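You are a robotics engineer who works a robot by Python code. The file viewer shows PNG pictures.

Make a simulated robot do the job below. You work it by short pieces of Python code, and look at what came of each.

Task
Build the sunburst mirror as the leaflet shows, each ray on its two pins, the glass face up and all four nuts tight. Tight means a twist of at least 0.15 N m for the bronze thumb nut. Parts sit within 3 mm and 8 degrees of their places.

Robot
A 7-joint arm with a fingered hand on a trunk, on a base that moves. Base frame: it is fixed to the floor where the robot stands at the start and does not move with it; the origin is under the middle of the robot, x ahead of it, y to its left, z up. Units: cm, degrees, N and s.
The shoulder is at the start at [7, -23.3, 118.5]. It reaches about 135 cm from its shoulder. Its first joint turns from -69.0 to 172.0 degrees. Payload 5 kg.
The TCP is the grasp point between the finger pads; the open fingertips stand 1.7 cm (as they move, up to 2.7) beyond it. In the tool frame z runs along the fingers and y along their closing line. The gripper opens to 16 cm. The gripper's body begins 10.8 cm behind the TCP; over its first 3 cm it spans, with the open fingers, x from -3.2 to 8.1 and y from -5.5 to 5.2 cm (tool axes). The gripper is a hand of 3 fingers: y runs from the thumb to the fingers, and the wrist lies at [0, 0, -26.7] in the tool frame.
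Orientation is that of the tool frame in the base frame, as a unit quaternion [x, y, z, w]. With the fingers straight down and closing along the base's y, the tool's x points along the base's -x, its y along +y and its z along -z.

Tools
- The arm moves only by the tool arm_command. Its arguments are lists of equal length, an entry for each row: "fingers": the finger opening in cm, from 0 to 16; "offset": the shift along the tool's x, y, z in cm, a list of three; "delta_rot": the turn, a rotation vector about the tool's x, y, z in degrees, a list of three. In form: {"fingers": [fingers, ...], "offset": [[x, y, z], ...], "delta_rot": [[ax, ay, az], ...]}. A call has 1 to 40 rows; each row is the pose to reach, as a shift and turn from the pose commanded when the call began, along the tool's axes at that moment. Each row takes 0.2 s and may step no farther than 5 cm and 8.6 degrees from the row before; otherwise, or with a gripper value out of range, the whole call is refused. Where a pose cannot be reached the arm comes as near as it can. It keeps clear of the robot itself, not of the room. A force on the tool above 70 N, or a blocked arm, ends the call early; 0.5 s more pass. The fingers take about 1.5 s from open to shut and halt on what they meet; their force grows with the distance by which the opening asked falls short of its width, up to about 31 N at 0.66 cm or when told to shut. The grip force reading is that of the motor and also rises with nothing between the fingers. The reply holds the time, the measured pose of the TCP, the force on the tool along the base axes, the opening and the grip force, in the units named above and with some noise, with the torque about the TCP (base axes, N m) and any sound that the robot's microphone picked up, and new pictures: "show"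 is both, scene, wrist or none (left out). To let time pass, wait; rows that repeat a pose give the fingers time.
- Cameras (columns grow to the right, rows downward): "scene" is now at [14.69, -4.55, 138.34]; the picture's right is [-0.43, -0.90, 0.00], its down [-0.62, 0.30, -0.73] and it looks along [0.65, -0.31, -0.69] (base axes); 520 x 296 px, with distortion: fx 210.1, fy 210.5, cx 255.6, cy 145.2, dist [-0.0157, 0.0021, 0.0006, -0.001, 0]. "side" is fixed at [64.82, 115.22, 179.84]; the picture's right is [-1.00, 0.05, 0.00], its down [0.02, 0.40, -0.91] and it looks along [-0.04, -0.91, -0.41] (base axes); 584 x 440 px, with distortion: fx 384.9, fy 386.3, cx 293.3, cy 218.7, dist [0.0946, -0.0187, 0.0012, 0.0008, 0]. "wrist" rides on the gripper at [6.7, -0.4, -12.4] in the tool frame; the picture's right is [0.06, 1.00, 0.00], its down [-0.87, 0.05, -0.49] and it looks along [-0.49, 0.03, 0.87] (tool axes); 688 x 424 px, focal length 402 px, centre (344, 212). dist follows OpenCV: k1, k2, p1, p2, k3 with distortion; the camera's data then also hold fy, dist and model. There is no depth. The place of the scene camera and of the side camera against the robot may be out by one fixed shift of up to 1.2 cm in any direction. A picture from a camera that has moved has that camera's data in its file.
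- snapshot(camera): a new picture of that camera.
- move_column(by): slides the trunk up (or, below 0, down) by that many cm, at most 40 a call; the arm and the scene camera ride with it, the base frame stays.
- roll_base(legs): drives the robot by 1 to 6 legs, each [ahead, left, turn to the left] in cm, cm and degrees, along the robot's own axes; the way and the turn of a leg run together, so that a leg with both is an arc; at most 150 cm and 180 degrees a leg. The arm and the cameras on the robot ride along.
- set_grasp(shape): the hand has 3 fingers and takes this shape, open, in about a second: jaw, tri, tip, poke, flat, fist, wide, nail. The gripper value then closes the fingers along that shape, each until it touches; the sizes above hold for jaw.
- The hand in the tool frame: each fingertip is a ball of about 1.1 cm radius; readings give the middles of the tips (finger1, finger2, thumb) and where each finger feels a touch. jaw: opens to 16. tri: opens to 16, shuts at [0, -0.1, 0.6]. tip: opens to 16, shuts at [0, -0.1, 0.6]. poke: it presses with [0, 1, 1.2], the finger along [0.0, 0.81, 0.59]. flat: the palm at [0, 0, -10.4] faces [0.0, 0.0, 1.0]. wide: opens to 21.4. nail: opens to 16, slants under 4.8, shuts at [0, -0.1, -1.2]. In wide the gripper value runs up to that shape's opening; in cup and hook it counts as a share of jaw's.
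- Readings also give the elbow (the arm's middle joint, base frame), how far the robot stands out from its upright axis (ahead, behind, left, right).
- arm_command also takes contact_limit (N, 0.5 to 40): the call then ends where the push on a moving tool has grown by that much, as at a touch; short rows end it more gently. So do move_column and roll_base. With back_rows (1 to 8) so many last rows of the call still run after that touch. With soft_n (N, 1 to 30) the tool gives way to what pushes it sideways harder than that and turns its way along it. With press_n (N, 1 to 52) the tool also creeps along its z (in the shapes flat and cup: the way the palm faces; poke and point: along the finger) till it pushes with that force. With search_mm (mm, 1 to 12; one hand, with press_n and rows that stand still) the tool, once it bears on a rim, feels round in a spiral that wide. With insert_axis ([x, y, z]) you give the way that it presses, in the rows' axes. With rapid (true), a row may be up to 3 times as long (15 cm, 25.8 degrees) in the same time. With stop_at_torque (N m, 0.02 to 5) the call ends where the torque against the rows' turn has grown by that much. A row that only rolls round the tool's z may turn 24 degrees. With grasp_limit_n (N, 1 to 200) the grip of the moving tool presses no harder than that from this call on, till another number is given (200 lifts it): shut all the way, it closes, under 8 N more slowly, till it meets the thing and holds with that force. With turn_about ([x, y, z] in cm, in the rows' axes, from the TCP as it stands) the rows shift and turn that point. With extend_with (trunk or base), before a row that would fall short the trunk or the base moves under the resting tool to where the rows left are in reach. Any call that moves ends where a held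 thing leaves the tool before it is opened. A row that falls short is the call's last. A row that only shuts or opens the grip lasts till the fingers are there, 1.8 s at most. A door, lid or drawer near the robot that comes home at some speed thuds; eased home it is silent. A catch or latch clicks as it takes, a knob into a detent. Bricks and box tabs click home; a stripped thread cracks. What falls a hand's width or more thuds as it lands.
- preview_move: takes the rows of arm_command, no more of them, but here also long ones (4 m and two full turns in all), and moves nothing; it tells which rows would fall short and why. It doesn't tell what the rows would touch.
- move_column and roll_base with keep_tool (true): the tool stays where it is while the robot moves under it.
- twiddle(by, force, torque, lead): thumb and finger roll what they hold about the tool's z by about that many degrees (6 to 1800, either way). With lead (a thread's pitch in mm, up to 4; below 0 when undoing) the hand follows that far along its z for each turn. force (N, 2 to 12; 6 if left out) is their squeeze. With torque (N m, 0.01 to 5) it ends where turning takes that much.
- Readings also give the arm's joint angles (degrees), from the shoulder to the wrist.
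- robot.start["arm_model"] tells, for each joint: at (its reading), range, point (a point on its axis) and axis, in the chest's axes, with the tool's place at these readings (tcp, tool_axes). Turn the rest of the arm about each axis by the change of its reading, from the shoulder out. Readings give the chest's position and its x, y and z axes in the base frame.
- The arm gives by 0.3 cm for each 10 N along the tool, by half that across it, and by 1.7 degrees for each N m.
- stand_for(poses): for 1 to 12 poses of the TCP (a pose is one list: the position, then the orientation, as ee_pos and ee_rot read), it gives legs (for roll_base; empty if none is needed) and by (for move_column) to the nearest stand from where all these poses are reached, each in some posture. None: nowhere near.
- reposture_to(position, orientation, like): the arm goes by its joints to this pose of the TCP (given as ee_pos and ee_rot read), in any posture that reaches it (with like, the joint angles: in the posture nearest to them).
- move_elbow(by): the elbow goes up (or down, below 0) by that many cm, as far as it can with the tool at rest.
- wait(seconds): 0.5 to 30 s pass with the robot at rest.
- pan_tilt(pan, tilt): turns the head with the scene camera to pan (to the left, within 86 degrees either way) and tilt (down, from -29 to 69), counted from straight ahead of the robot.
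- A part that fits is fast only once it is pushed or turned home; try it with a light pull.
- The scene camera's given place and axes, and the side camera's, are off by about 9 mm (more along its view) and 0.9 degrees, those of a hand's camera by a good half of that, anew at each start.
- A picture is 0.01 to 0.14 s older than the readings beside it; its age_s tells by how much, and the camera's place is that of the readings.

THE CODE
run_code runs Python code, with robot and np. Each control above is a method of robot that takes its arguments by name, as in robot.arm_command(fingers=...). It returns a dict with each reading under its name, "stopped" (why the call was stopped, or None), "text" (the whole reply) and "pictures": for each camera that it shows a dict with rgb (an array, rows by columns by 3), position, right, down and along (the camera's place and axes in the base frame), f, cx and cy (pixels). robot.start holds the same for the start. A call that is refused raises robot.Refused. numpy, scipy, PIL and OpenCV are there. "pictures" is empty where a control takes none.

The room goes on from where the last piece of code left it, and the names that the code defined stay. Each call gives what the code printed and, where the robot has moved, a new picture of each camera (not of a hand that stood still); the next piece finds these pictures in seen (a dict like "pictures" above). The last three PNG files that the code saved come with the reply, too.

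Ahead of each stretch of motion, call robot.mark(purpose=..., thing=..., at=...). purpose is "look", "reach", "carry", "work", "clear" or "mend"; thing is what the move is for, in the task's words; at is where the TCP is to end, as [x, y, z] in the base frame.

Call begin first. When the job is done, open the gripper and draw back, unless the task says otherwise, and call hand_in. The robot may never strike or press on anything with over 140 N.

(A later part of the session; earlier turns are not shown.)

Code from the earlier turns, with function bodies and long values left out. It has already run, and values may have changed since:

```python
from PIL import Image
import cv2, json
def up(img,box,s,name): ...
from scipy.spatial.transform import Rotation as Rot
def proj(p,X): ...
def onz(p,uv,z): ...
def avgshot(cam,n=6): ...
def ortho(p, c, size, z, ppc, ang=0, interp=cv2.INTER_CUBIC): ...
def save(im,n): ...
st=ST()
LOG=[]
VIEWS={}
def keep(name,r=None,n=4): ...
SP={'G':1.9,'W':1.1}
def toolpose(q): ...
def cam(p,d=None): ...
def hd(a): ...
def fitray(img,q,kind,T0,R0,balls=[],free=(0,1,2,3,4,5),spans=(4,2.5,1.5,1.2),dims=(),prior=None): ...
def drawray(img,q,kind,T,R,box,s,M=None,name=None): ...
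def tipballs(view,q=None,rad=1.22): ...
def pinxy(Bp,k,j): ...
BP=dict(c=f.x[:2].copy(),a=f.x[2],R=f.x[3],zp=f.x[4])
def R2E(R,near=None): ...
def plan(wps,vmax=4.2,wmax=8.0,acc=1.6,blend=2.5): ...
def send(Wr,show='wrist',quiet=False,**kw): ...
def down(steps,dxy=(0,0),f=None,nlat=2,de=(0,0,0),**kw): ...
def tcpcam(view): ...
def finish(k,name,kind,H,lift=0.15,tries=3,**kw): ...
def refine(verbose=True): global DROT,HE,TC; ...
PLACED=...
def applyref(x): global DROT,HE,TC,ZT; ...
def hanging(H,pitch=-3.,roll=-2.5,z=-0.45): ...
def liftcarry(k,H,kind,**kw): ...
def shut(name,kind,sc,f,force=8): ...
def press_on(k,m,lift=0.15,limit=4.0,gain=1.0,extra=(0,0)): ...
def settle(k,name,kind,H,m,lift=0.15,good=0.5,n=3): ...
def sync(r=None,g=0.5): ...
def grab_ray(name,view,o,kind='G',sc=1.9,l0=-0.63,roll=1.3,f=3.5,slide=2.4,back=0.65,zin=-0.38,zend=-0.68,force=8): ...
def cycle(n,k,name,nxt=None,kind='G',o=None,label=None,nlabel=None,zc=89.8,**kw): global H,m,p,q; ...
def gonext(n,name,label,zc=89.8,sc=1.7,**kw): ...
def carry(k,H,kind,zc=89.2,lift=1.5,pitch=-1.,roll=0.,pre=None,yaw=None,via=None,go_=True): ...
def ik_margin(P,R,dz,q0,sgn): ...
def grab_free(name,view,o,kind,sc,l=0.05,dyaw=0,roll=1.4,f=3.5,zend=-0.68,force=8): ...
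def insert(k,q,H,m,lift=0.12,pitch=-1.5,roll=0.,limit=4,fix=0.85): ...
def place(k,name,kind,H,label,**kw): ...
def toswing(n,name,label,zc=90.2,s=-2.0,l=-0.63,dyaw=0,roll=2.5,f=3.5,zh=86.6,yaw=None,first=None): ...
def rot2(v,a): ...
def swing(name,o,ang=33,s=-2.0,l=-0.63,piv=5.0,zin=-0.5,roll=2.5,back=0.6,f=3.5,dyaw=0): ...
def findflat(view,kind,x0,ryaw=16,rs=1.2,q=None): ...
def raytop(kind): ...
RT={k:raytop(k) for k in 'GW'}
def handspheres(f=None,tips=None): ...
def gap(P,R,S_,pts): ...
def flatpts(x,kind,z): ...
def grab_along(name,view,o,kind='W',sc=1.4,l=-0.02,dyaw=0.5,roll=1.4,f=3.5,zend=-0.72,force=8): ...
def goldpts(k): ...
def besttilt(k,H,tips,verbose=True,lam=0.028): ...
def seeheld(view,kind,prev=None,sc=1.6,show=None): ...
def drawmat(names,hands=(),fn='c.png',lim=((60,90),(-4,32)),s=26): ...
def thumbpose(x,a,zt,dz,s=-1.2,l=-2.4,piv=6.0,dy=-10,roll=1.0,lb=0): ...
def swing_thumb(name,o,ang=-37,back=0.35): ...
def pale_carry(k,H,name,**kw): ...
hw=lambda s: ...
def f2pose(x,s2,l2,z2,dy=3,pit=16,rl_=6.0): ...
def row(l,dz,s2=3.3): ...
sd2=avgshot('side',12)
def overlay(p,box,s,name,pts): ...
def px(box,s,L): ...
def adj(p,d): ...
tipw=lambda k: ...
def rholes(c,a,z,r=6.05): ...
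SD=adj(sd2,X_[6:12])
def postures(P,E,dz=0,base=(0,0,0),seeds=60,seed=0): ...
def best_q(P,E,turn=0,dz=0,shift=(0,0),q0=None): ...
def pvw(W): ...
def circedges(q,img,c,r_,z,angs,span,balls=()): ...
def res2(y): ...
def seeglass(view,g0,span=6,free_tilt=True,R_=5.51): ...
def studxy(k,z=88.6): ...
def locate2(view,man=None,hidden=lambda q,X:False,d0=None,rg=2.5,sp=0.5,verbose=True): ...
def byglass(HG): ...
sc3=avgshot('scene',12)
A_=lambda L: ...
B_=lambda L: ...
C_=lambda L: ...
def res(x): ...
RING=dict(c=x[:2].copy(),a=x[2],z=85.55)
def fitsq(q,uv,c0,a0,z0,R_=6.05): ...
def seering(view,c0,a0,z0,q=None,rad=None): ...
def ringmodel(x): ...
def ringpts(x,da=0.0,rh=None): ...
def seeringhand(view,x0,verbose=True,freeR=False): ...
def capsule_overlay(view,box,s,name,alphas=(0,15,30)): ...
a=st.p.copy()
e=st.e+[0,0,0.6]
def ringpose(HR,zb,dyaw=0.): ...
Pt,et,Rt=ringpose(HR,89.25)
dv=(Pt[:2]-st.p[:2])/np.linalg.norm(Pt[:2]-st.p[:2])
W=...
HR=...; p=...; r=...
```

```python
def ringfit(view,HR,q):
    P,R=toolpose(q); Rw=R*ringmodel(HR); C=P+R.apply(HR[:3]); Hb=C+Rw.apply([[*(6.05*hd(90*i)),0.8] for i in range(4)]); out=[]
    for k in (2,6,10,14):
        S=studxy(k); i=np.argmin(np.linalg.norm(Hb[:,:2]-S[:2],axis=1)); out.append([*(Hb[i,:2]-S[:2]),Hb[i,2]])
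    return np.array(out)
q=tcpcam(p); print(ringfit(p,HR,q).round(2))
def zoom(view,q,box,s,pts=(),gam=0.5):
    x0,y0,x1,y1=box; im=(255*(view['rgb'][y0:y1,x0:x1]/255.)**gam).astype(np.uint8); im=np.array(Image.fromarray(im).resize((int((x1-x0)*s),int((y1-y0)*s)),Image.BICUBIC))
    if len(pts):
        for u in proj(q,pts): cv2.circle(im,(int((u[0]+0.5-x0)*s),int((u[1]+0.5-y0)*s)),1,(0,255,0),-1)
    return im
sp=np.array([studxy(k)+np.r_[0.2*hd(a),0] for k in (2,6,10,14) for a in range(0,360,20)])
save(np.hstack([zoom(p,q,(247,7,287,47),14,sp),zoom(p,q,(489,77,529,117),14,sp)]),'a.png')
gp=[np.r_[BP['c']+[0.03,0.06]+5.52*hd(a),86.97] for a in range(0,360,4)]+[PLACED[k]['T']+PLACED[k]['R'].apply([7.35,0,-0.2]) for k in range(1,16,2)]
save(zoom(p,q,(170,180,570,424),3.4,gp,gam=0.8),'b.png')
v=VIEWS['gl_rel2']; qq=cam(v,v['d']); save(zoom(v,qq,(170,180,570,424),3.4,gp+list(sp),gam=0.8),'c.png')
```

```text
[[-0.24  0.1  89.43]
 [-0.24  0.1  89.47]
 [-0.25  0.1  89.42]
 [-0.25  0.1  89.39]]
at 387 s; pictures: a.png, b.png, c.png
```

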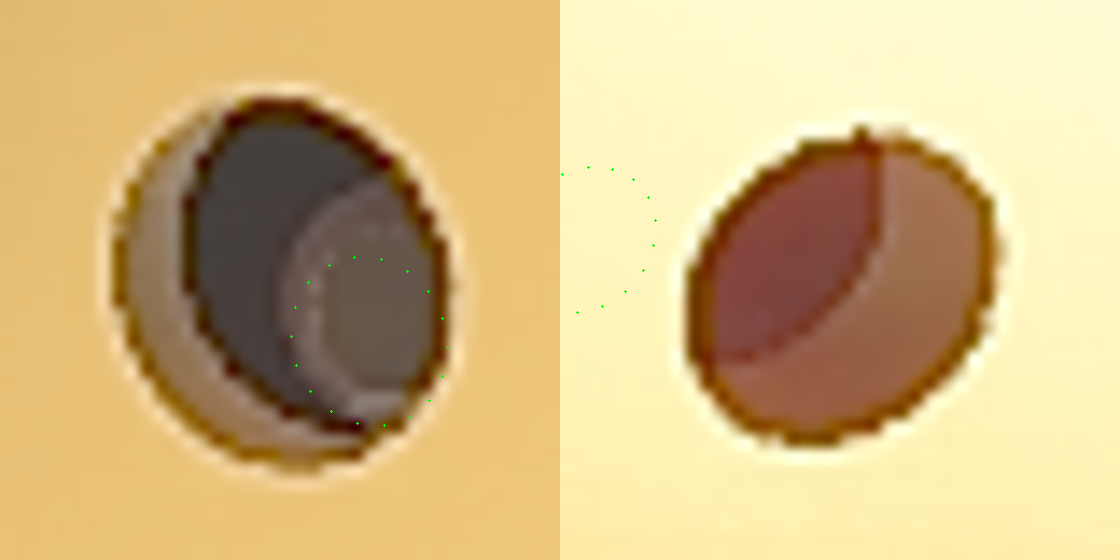

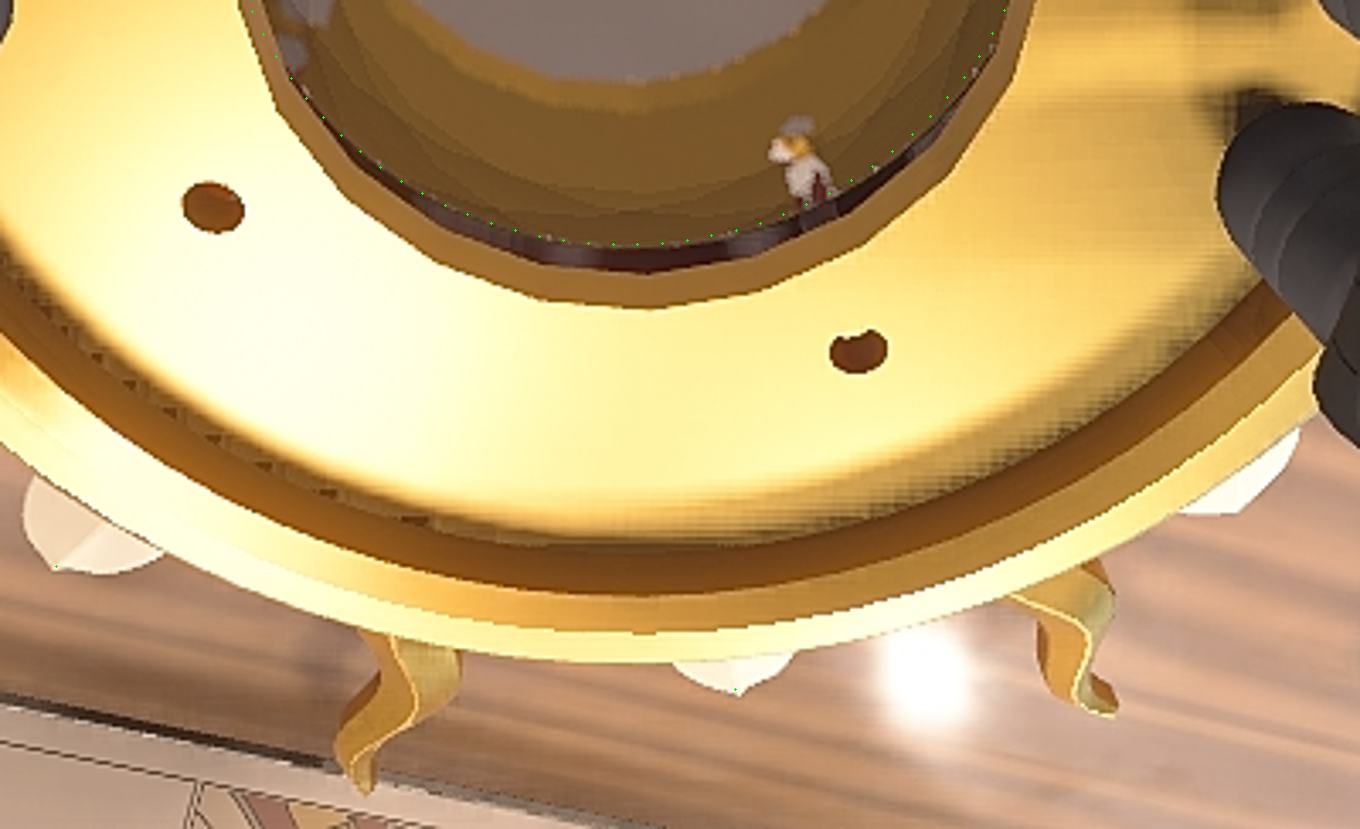

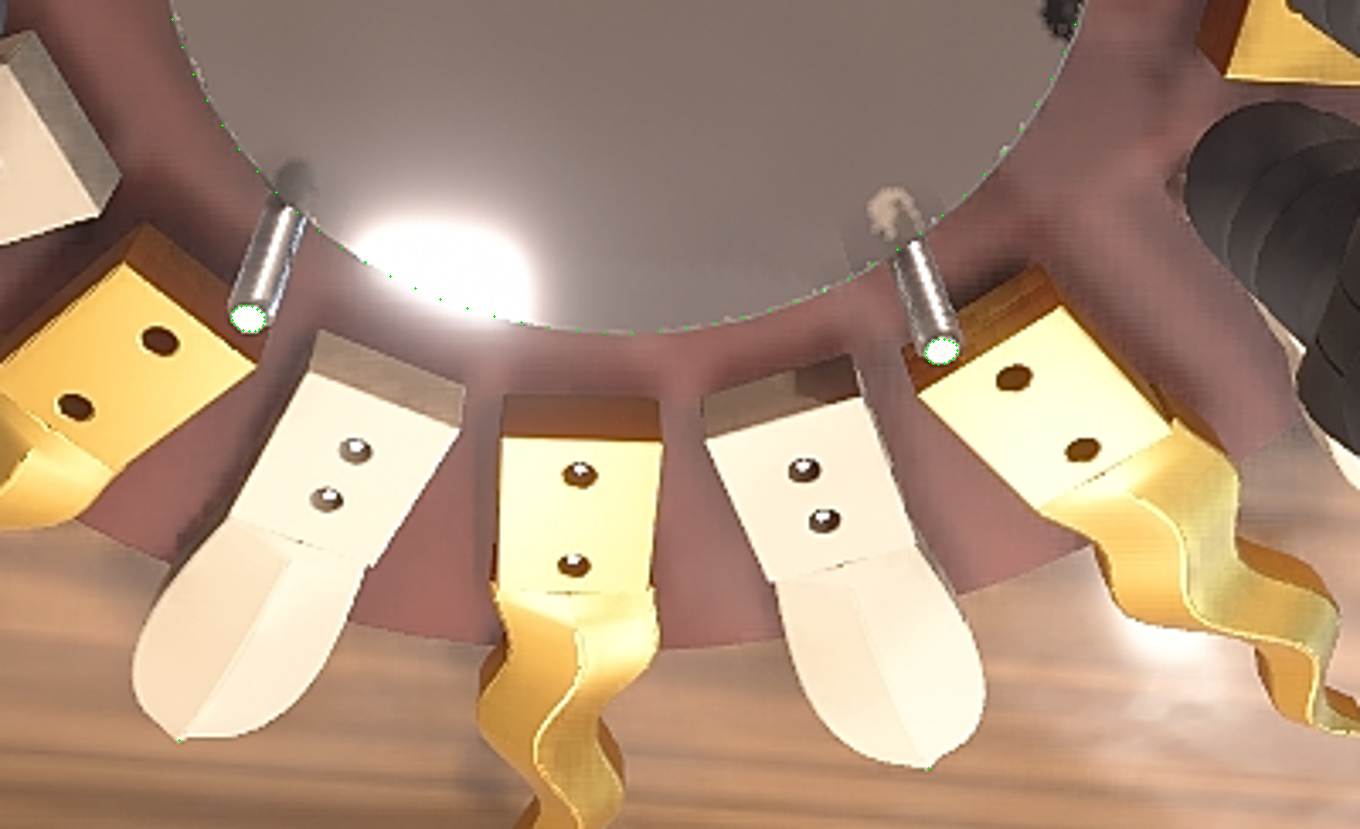

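```python
ims=[]
for n in ('gl_hover','gl_rel','gl_rel2'):
    v=VIEWS[n]; qq=cam(v,v['d']); row=[]
    for kk in (14,2):
        pl=PLACED[kk]; T=pl['T']+[0,0,0.06]; pts=[T+pl['R'].apply([s,l,z]) for s in (-1.65,1.6) for l in (-1.2,1.2) for z in (0,)]+[T+pl['R'].apply([-1.65,l,-1.02]) for l in (-1.2,1.2)]+[T+pl['R'].apply([s+0.27*np.cos(a),0.27*np.sin(a),0]) for s in(-SP['G']/2,SP['G']/2) for a in np.arange(0,6.28,0.5)]
        c=proj(qq,T)[0].round().astype(int); row.append(zoom(v,qq,(c[0]-45,c[1]-45,c[0]+45,c[1]+45),5,pts,gam=0.8))
    ims.append(np.vstack(row))
save(np.hstack(ims),'a.png')
```

```text
at 387 s; pictures: a.png
```

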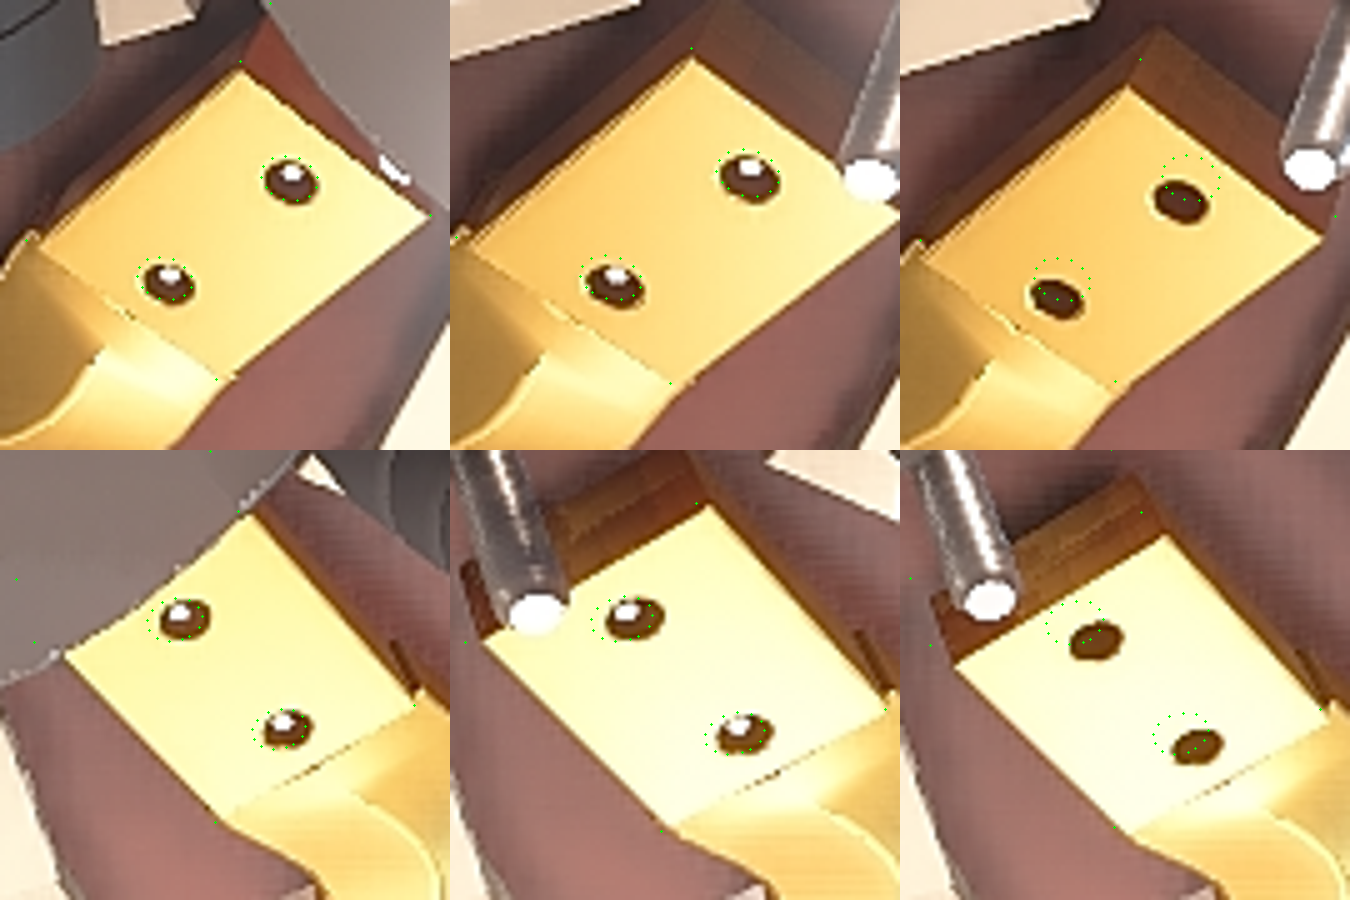

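```python
v=VIEWS['gl_rel2']; qq=cam(v,v['d'])
for kk in (14,2,0):
    th=BP['a']+22.5*kk; best=None
    for tl in (0,2,4,6):
        Rw=Rot.from_euler('ZY',[th,tl],degrees=True); piv=np.r_[BP['c']+13.45*hd(th),BP['z0']]; T=piv+Rw.apply([-4.2,0,1.02])
        B=tipballs(v,qq)+[(studxy(kk,z),0.36) for z in np.arange(86,88.7,0.3)]
        o_=fitray(v['rgb'],qq,'G',T,Rw,B,spans=(2.5,1.5,1.2))
        if best is None or (np.abs(o_['e'])<0.4).sum()>(np.abs(best['e'])<0.4).sum(): best=o_
    dd=best['T'][:2]-BP['c']; e=best['R'].as_euler('ZYX',degrees=True); e[0]=(e[0]-th+180)%360-180
    print(kk,'rad %.2f tang %.2f lift %.2f'%(dd@hd(th)-BP['R'],dd@hd(th+90),best['T'][2]-BP['z0']-1.02),e.round(1),round(best['rms'],2),len(best['M']))
sdn=avgshot('side',16)
A=zoom(sd2,SD,(232,250,332,315),9,gam=0.8); B_=zoom(sdn,SD,(232,250,332,315),9,gam=0.8); save(np.vstack([A,B_]),'a.png')
scn=avgshot('scene',12); save(zoom(scn,scn,(45,130,205,255),7,gam=0.9),'b.png'); save(zoom(sc3,scn,(45,130,205,255),7,gam=0.9),'c.png')
```

```text
14 rad 0.03 tang 0.00 lift 0.28 [0.4 3.2 0. ] 0.22 99
2 rad 0.02 tang 0.05 lift 0.28 [-0.6  3.2  0.9] 0.15 94
0 rad -0.02 tang 0.01 lift 0.07 [ 0.6  0.  -1.1] 0.17 81
at 387 s; pictures: a.png, b.png, c.png
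```

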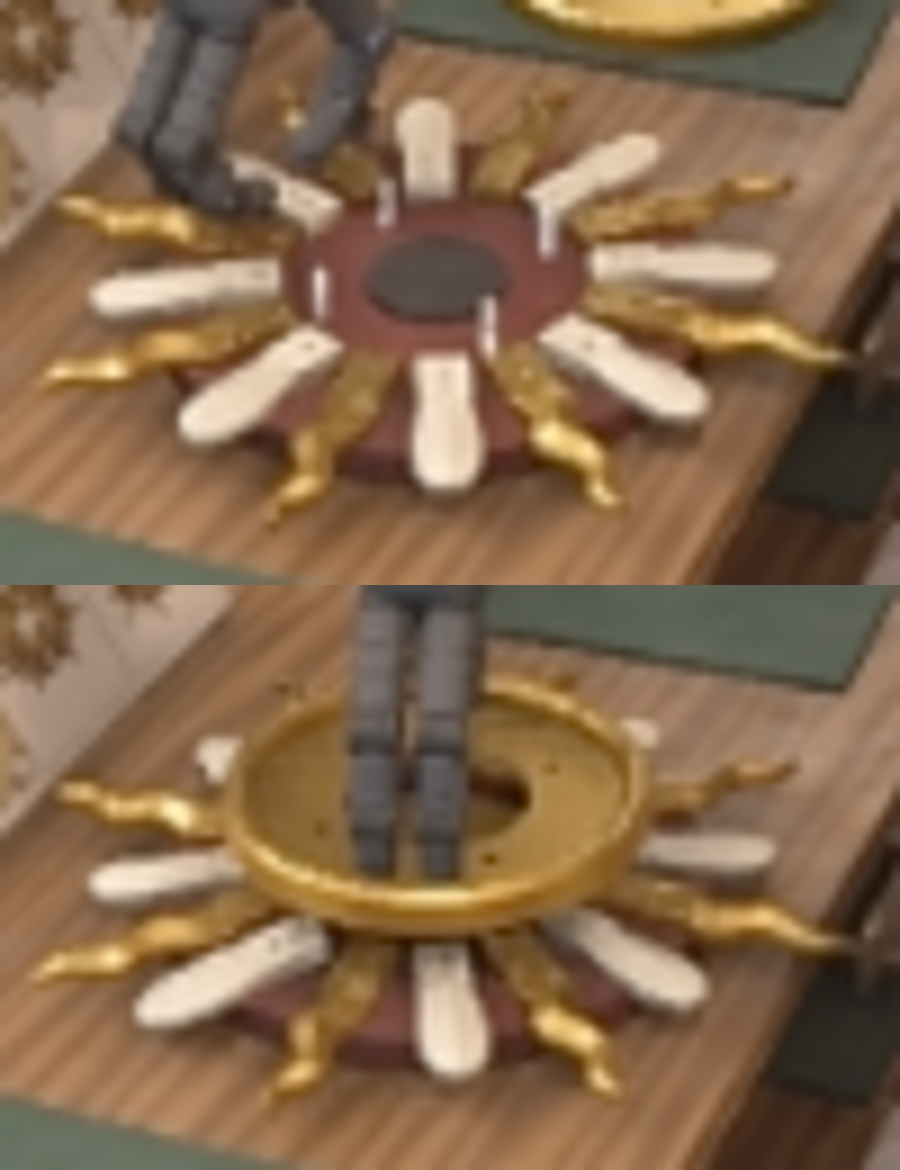

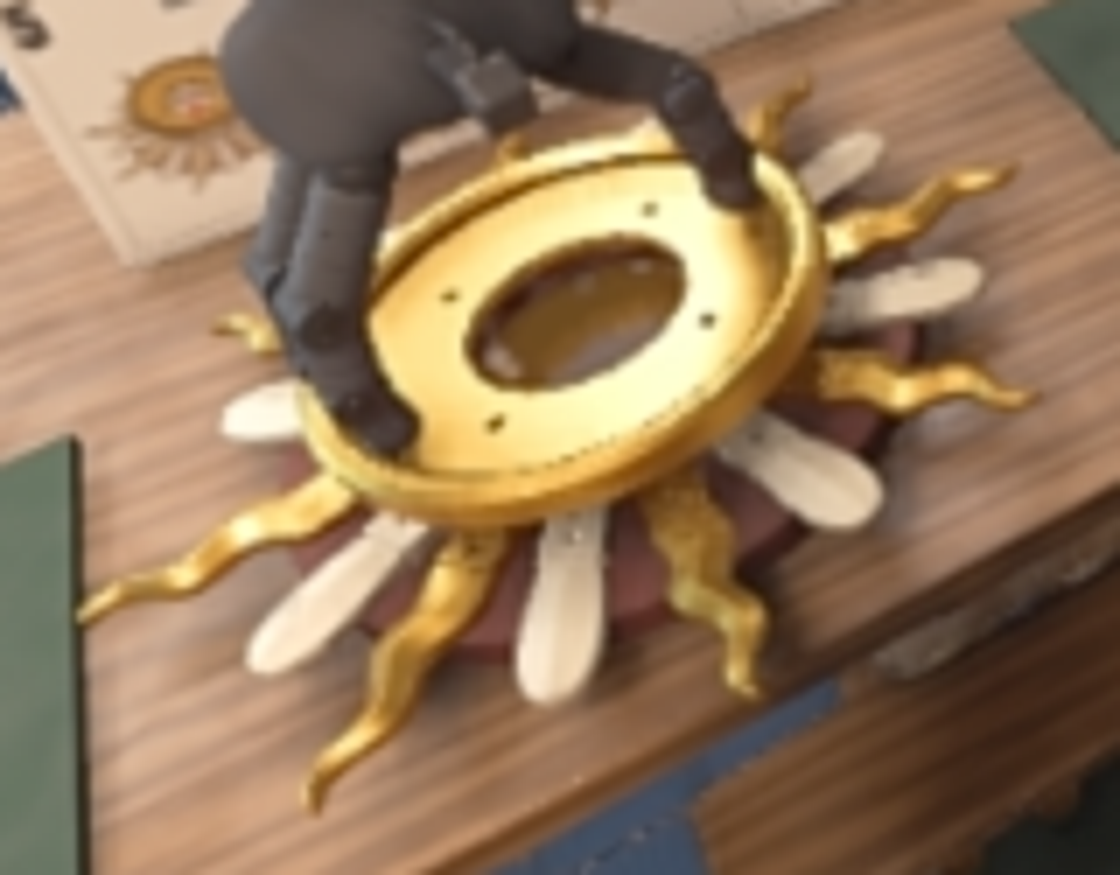

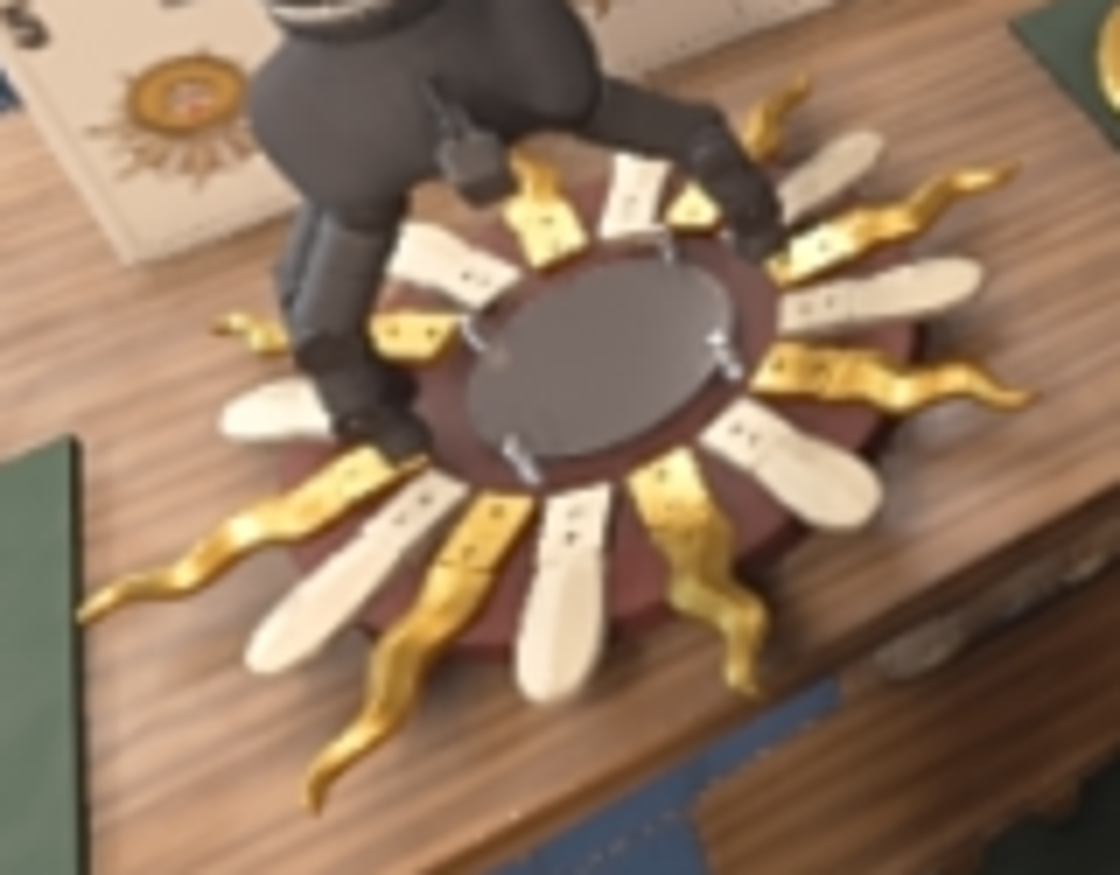

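```python
def outline(k,T=None,R=None):
    kind='GW'[k%2]; th=BP['a']+22.5*k; T=np.r_[BP['c']+BP['R']*hd(th),86.83] if T is None else T; R=Rot.from_euler('z',th,degrees=True) if R is None else R
    Pp=RT[kind]; out=[]
    for s in np.unique(Pp[:,0].round(2)):
        m_=Pp[np.abs(Pp[:,0]-s)<0.01]; out+=[m_[np.argmax(m_[:,1])],m_[np.argmin(m_[:,1])]]
    return T+R.apply(np.array(out))
def orthov(view,q,c,size,z,ppc,ang,pts=(),gam=0.9):
    qq=dict(q); qq['rgb']=view['rgb']; im=(255*(ortho(qq,c,size,z,ppc,ang)/255.)**gam).astype(np.uint8); u=hd(ang); r_=hd(ang-90)
    for P in pts: cv2.circle(im,(int(im.shape[1]/2+(P[:2]-c)@r_*ppc),int(im.shape[0]/2-(P[:2]-c)@u*ppc)),1,(0,255,0),-1)
    return im
pts=np.concatenate([outline(k_) for k_ in (1,3,5,7)]+[[pinxy(BP,3,0),pinxy(BP,3,1)]]); c3=BP['c']+11*hd(46.3)
v=VIEWS['gl_rel2']
save(np.vstack([np.hstack([orthov(sd2,SD,c3,(20,18),86.8,28,46.3,pts),orthov(sdn,SD,c3,(20,18),86.8,28,46.3,pts)]),np.hstack([orthov(v,cam(v,v['d']),c3,(20,18),86.8,28,46.3,pts),orthov(p,tcpcam(p),c3,(20,18),86.8,28,46.3,pts)])]),'a.png')
up(v['rgb'],(470,170,620,350),5.5,'b.png')
print([ (l['t'],l.get('sound')) for l in LOG[-22:] if l.get('sound')])
```

```text
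[]
at 387 s; pictures: a.png, b.png
```

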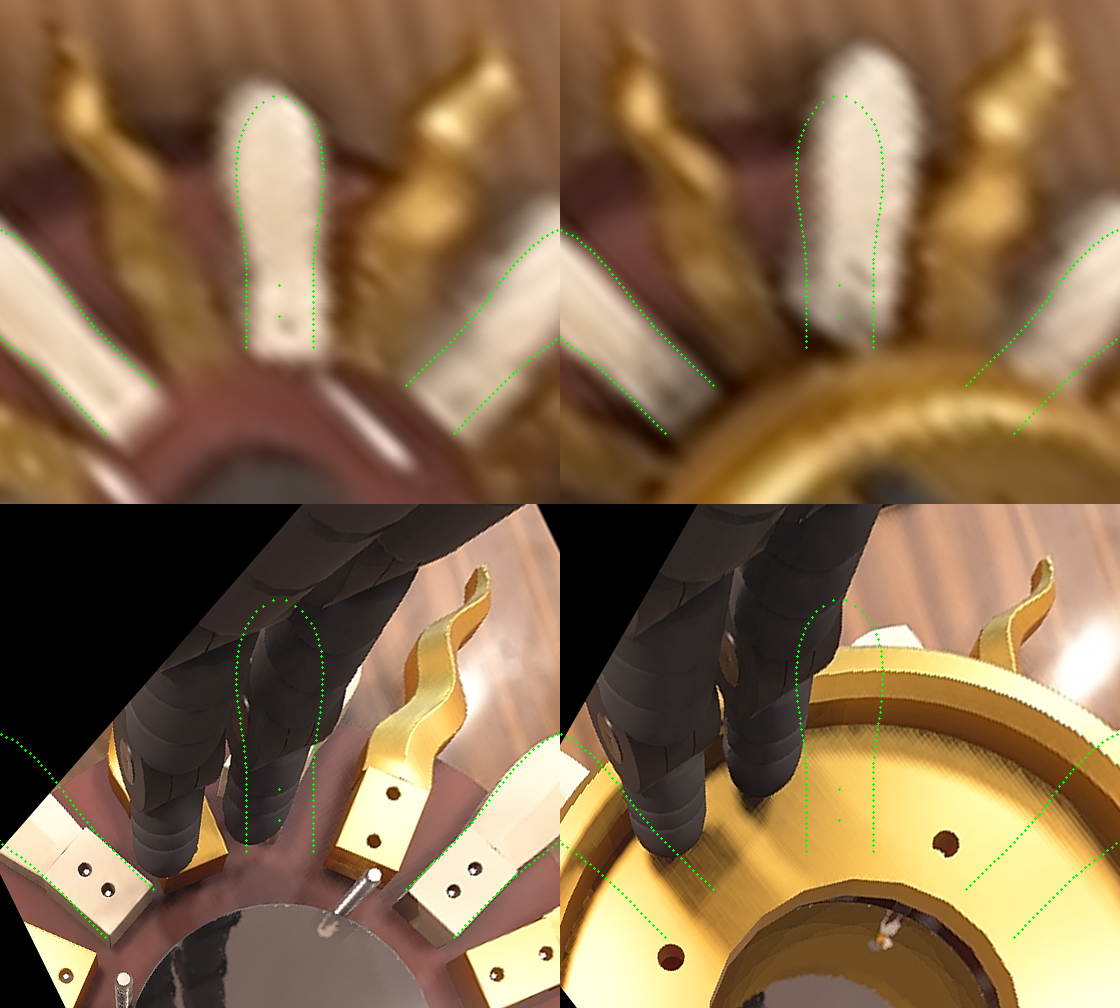

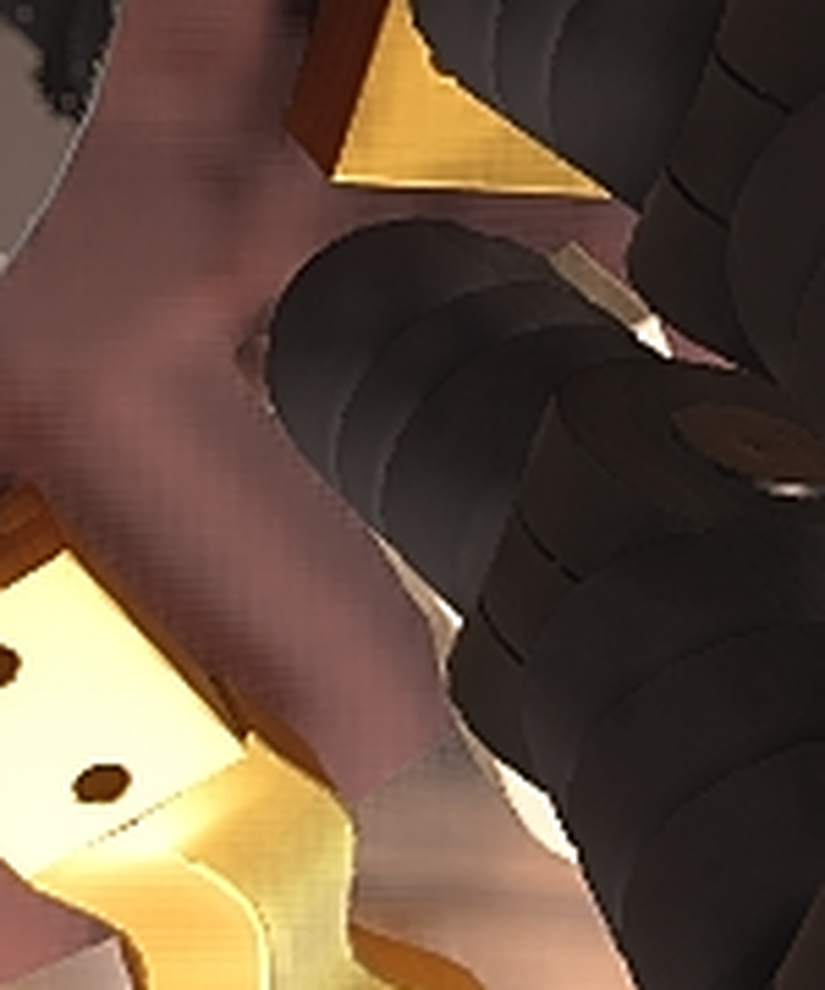

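```python
robot.mark(purpose='mend',thing='ring',at=[52.6,-60.8,87.4])
sync(); Pm=np.array([52.6,-60.8]); dv=(Pm-st.p[:2])/np.linalg.norm(Pm-st.p[:2]); e=[-9.3,0,0.1]
W=plan([(*(st.p[:2]+1.0*dv),92.7,*e,14.1),(*(Pm-2.5*dv),92.4,*e,14.1),(*Pm,89.8,*e,14.1),(*Pm,88.0,*e,14.1)],acc=0.7,blend=1.4,vmax=3.2)
if pvw(W):
    r=send(W,show=None)
    r=down([0.2,0.2,0.15,0.12,0.1,0.08],f=14.1,contact_limit=3)
    p=keep('ring_back',n=2); HR=seeringhand(p,HR); P0,R0=toolpose(tcpcam(p)); C=P0+R0.apply(HR[:3]); print(C.round(2))
```

```text
preview: every row is in reach
t 390.6 pos [52.7, -60.94, 87.89] E [-9.4   0.25  0.21] F [-0.8, 0.7, -1.3] T [-0.02, -0.01, -0.03] open 14.05 gf 0.0 q7 41.5 | stop: None
    cmd [ 52.6 -60.8  88. ] [-9.3  0.   0.1] tips [[1.45, 8.04, 0.66], [-1.46, 8.01, 0.66], [0.0, -7.77, 0.55]] touch [[2.13, 8.94, 0.7], [-2.12, 8.87, 0.63], [-0.05, -8.9, 0.69]] 
t 392.3 pos [52.84, -61.0, 87.37] E [-9.52 -0.13 -0.22] F [0.3, 1.5, 1.6] T [-0.14, -0.03, -0.03] open 14.16 gf 0.1 q7 41.9 | stop: stopped in row 6: the force on the tool changed by as much as was asked; the commanded pose now lies on the row's line, as far along as the tool got
    cmd [ 52.6  -60.8   87.37] [-9.3  0.   0.1] tips [[1.45, 8.04, 0.66], [-1.46, 8.01, 0.66], [0.0, -7.82, 0.6]] touch [[2.02, 8.92, 0.66], [-2.04, 8.93, 0.64], [0.04, -8.81, 0.72]] 
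ring in hand [  0.05   0.04   1.85 -33.19  -0.17  -0.06] hole r 0.388 rms 0.13
[ 52.8  -60.96  85.52]
at 392 s; pictures: scene, wrist, side
```

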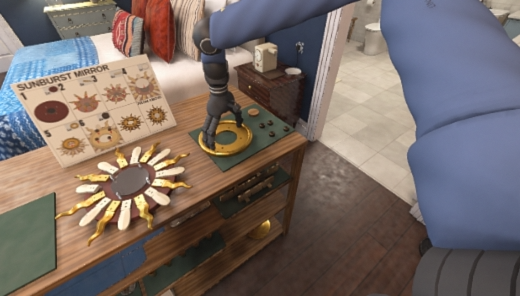

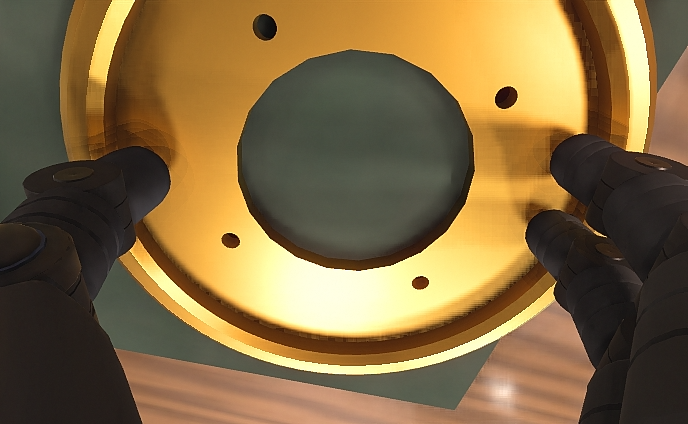

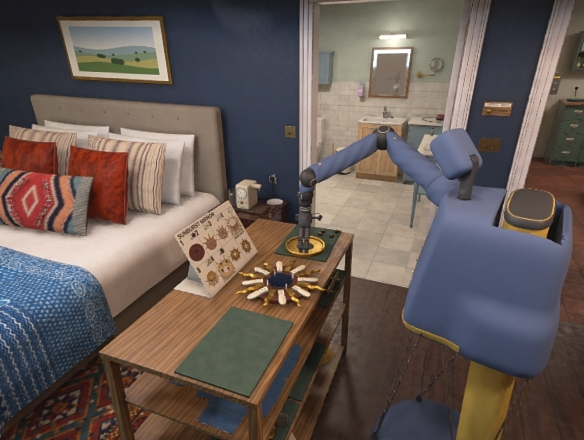

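```python
RING.update(c=C[:2].copy(),z=C[2])
sc5=avgshot('scene',12); save(zoom(sc5,sc5,(45,130,205,255),7,gam=0.9),'c.png')
sync(); a=st.p.copy()
r=send([[*a,*st.e,13.0],[*(a+[0,0,0.3]),*st.e,12.6],[*(a+[0,0,1.5]),*st.e,12.6],[*(a+[0.3,0.8,3.2]),*st.e,13.5],[*(a+[0.8,2.0,4.2]),*st.e,15.0]],show=None)
r=robot.set_grasp(shape='nail'); st.last=r; st.f=16
robot.mark(purpose='mend',thing='pale ray',at=[74.5,-19.0,87.5])
c3=BP['c']+11.6*hd(46.3)
W=plan([(*(st.p[:2]+[4,8]),93.2,st.e[0]+8,0,0,12),(*(c3-[1.5,2.5]),92.6,44,0,0,3.5),(*c3,91.0,45,0,0,3.5)],acc=1.5,blend=2.0,wmax=8.4)
if pvw(W):
    r=send(W); p=keep('m3_a',n=6); up(p['rgb'],(0,0,688,424),2,'a.png')
```

```text
t 393.8 pos [53.44, -58.91, 91.53] E [-9.4  0.  -0. ] F [0.1, 0.7, 0.0] T [0.0, 0.0, 0.0] open 14.61 gf 0.1 q7 43.3 | stop: None
    cmd [ 53.64 -59.    91.57] [-9.41 -0.07 -0.06] tips [[1.47, 8.5, 0.62], [-1.51, 8.5, 0.66], [-0.01, -8.69, 0.5]] touch None 
preview: every row is in reach
t 398.5 pos [73.86, -19.55, 90.97] E [45.03 -0.3   0.12] F [0.1, 0.1, -0.7] T [0.0, 0.0, -0.01] open 3.53 gf 0.2 q7 14.2 | stop: None
    cmd [ 73.81 -19.6   91.  ] [45.  0.  0.] tips [[1.57, 2.73, -1.12], [-1.52, 2.73, -1.17], [0.04, -2.97, -1.32]] touch None
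at 399 s; pictures: scene, wrist, side, c.png, a.png
```

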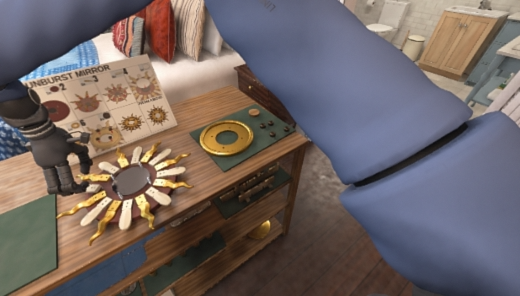

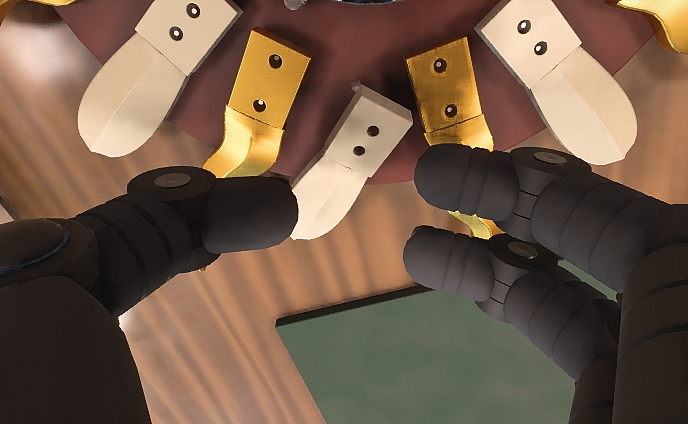

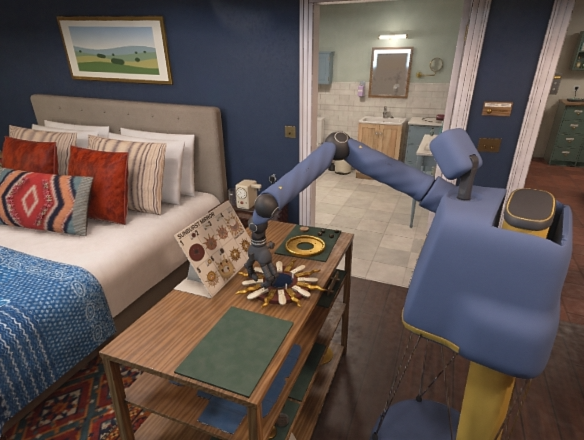

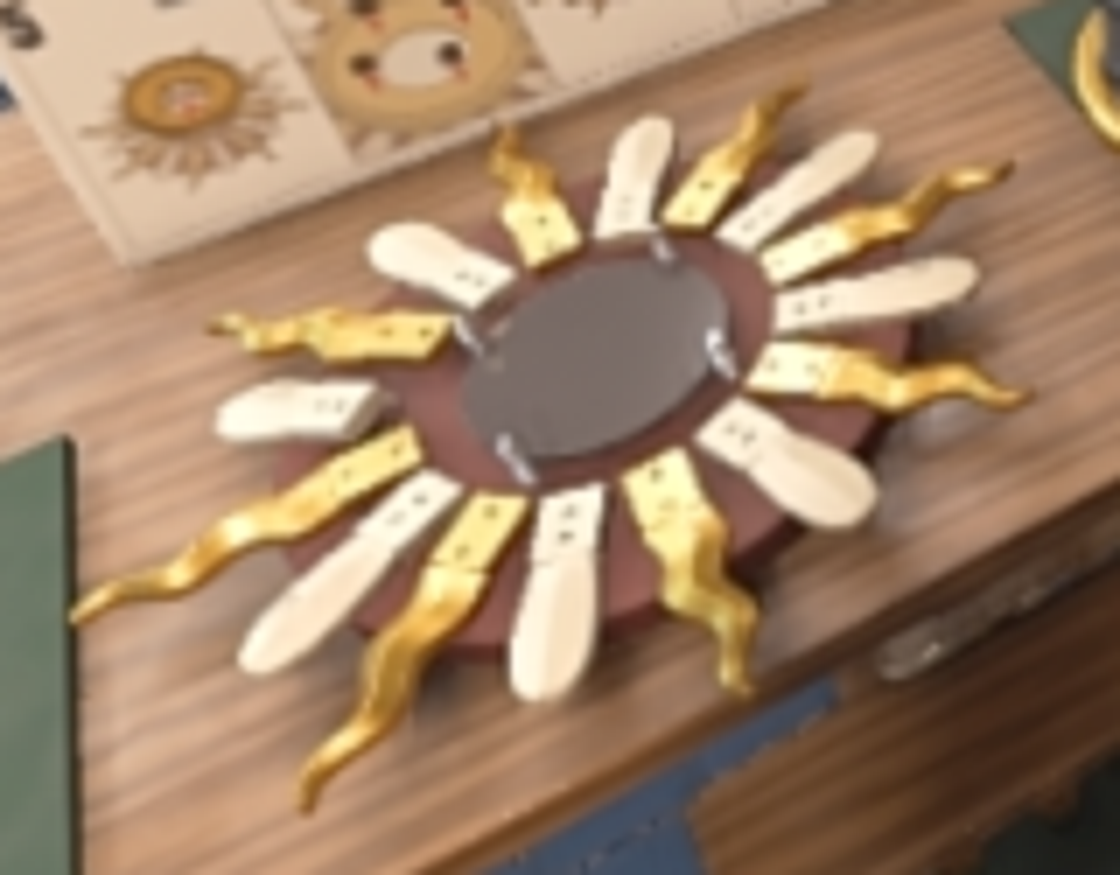

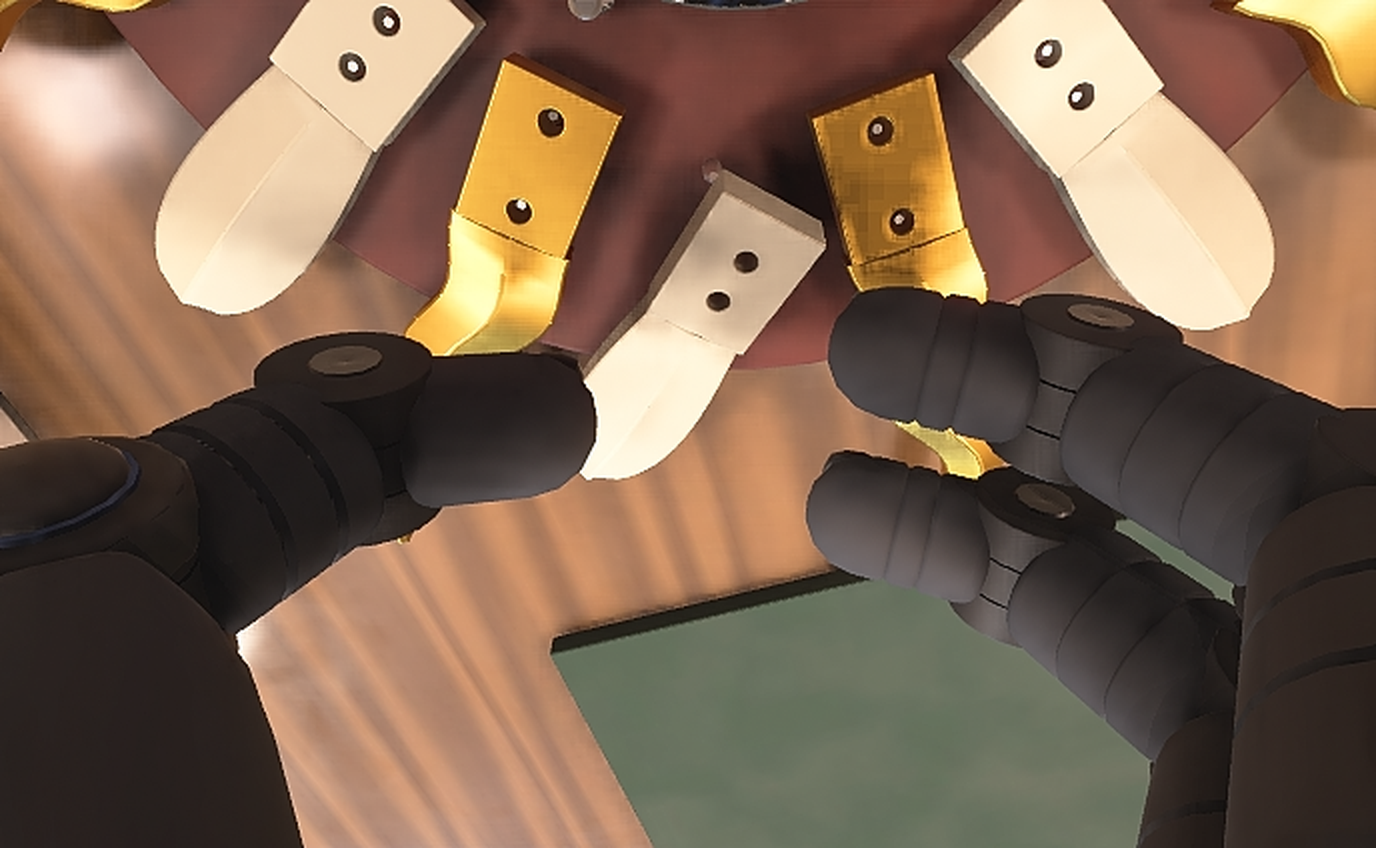

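```python
PL3=PLACED.pop(3)
d,q=locate2(p,None,lambda q,X: np.linalg.norm(X[:2]-(BP['c']+9.25*hd(46.3)))<1 ,rg=5)
hu=px((0,0),2,[(746,262),(718,300)]); X=onz(q,hu,87.4); print(X.round(2),np.linalg.norm(X[0]-X[1]))
yaw0=np.degrees(np.arctan2(*(X[1]-X[0])[[1,0]])); best=None
for pt_ in (5,10,14):
  for rl_ in (-15,-8,0):
    o_=fitray(p['rgb'],q,'W',X.mean(0),Rot.from_euler('ZYX',[yaw0,pt_,rl_],degrees=True),tipballs(p,q),spans=(4,3,2,1.5,1.2)); sc_=(np.abs(o_['e'])<0.4).sum()
    if best is None or sc_>best[0]: best=(sc_,o_)
o3=best[1]; print(o3['T'].round(2),o3['R'].as_euler('ZYX',degrees=True).round(1),o3['rms'],len(o3['M']),best[0])
c=proj(q,o3['T'])[0].round().astype(int); drawray(p['rgb'],q,'W',o3['T'],o3['R'],(c[0]-90,c[1]-75,c[0]+70,c[1]+110),5,None,'a.png')
Pw=o3['T']+o3['R'].apply(RT['W']); Pb=o3['T']+o3['R'].apply(np.c_[RT['W'][:,:2],np.full(len(RT['W']),-1.0)]); rr=np.linalg.norm(Pb[:,:2]-BP['c'],axis=1)
print('lowest underside over base',(Pb[rr<13.45,2].min()-BP['z0']).round(2),'pins in ray frame',o3['R'].inv().apply(np.array([pinxy(BP,3,0),pinxy(BP,3,1)])-o3['T']).round(2))
def fitplaced(view,q,kk,tilts=(0,3)):
    th=BP['a']+22.5*kk; best=None; kind='GW'[kk%2]
    for tl in tilts:
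      for dy in ((0,) if kind=='G' else (0,4,-4)):
        Rw=Rot.from_euler('ZY',[th+dy,tl],degrees=True); T=np.r_[BP['c']+BP['R']*hd(th),BP['z0']+1.04+4.2*np.radians(tl)]
        B=tipballs(view,q)+[(studxy(k_,z),0.36) for k_ in (2,6,10,14) for z in np.arange(86,88.7,0.3)]
        try: o_=fitray(view['rgb'],q,kind,T,Rw,B,spans=(2.5,1.5,1.2))
        except Exception: continue
        if best is None or (np.abs(o_['e'])<0.4).sum()>(np.abs(best['e'])<0.4).sum(): best=o_
    if best is None: return None
    dd=best['T'][:2]-BP['c']; e=best['R'].as_euler('ZYX',degrees=True); e[0]=(e[0]-th+180)%360-180
    print(kk,'rad %.2f tang %.2f lift %.2f'%(dd@hd(th)-BP['R'],dd@hd(th+90),best['T'][2]-BP['z0']-1.04),e.round(1),round(best['rms'],2),len(best['M'])); return best
FP={kk:fitplaced(p,q,kk) for kk in (1,2,4,5)}
```

```text
locate d [ 0.02 -0.    0.14 -0.07 -0.09 -0.02] 1.0:-0.1,0.0 1.1:0.1,-0.1 2.0:-0.0,-0.2 2.1:-0.0,0.3 4.0:-0.1,-0.0 4.1:0.0,-0.1 5.0:0.0,-0.0 5.1:0.0,0.1
[[ 72.33 -20.07  87.4 ]
 [ 73.29 -19.82  87.4 ]] 0.993642198359413
[ 72.79 -19.98  87.58] [18.5 12.6 -6.2] 0.11553490844234449 106 104
lowest underside over base 0.03 pins in ray frame [[-1.26 -1.18 -1.28]
 [-0.31 -0.7  -1.02]]
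1 rad -0.03 tang 0.02 lift 0.05 [1.7 0.  0.5] 0.1 69
2 rad 0.07 tang 0.03 lift 0.22 [-0.5  3.4  1.5] 0.14 97
4 rad 0.03 tang 0.02 lift 0.09 [ 0.   1.  -1.1] 0.18 94
5 rad 0.02 tang 0.00 lift 0.00 [ 4.3  0.3 -0.2] 0.12 85
at 399 s; pictures: a.png
```

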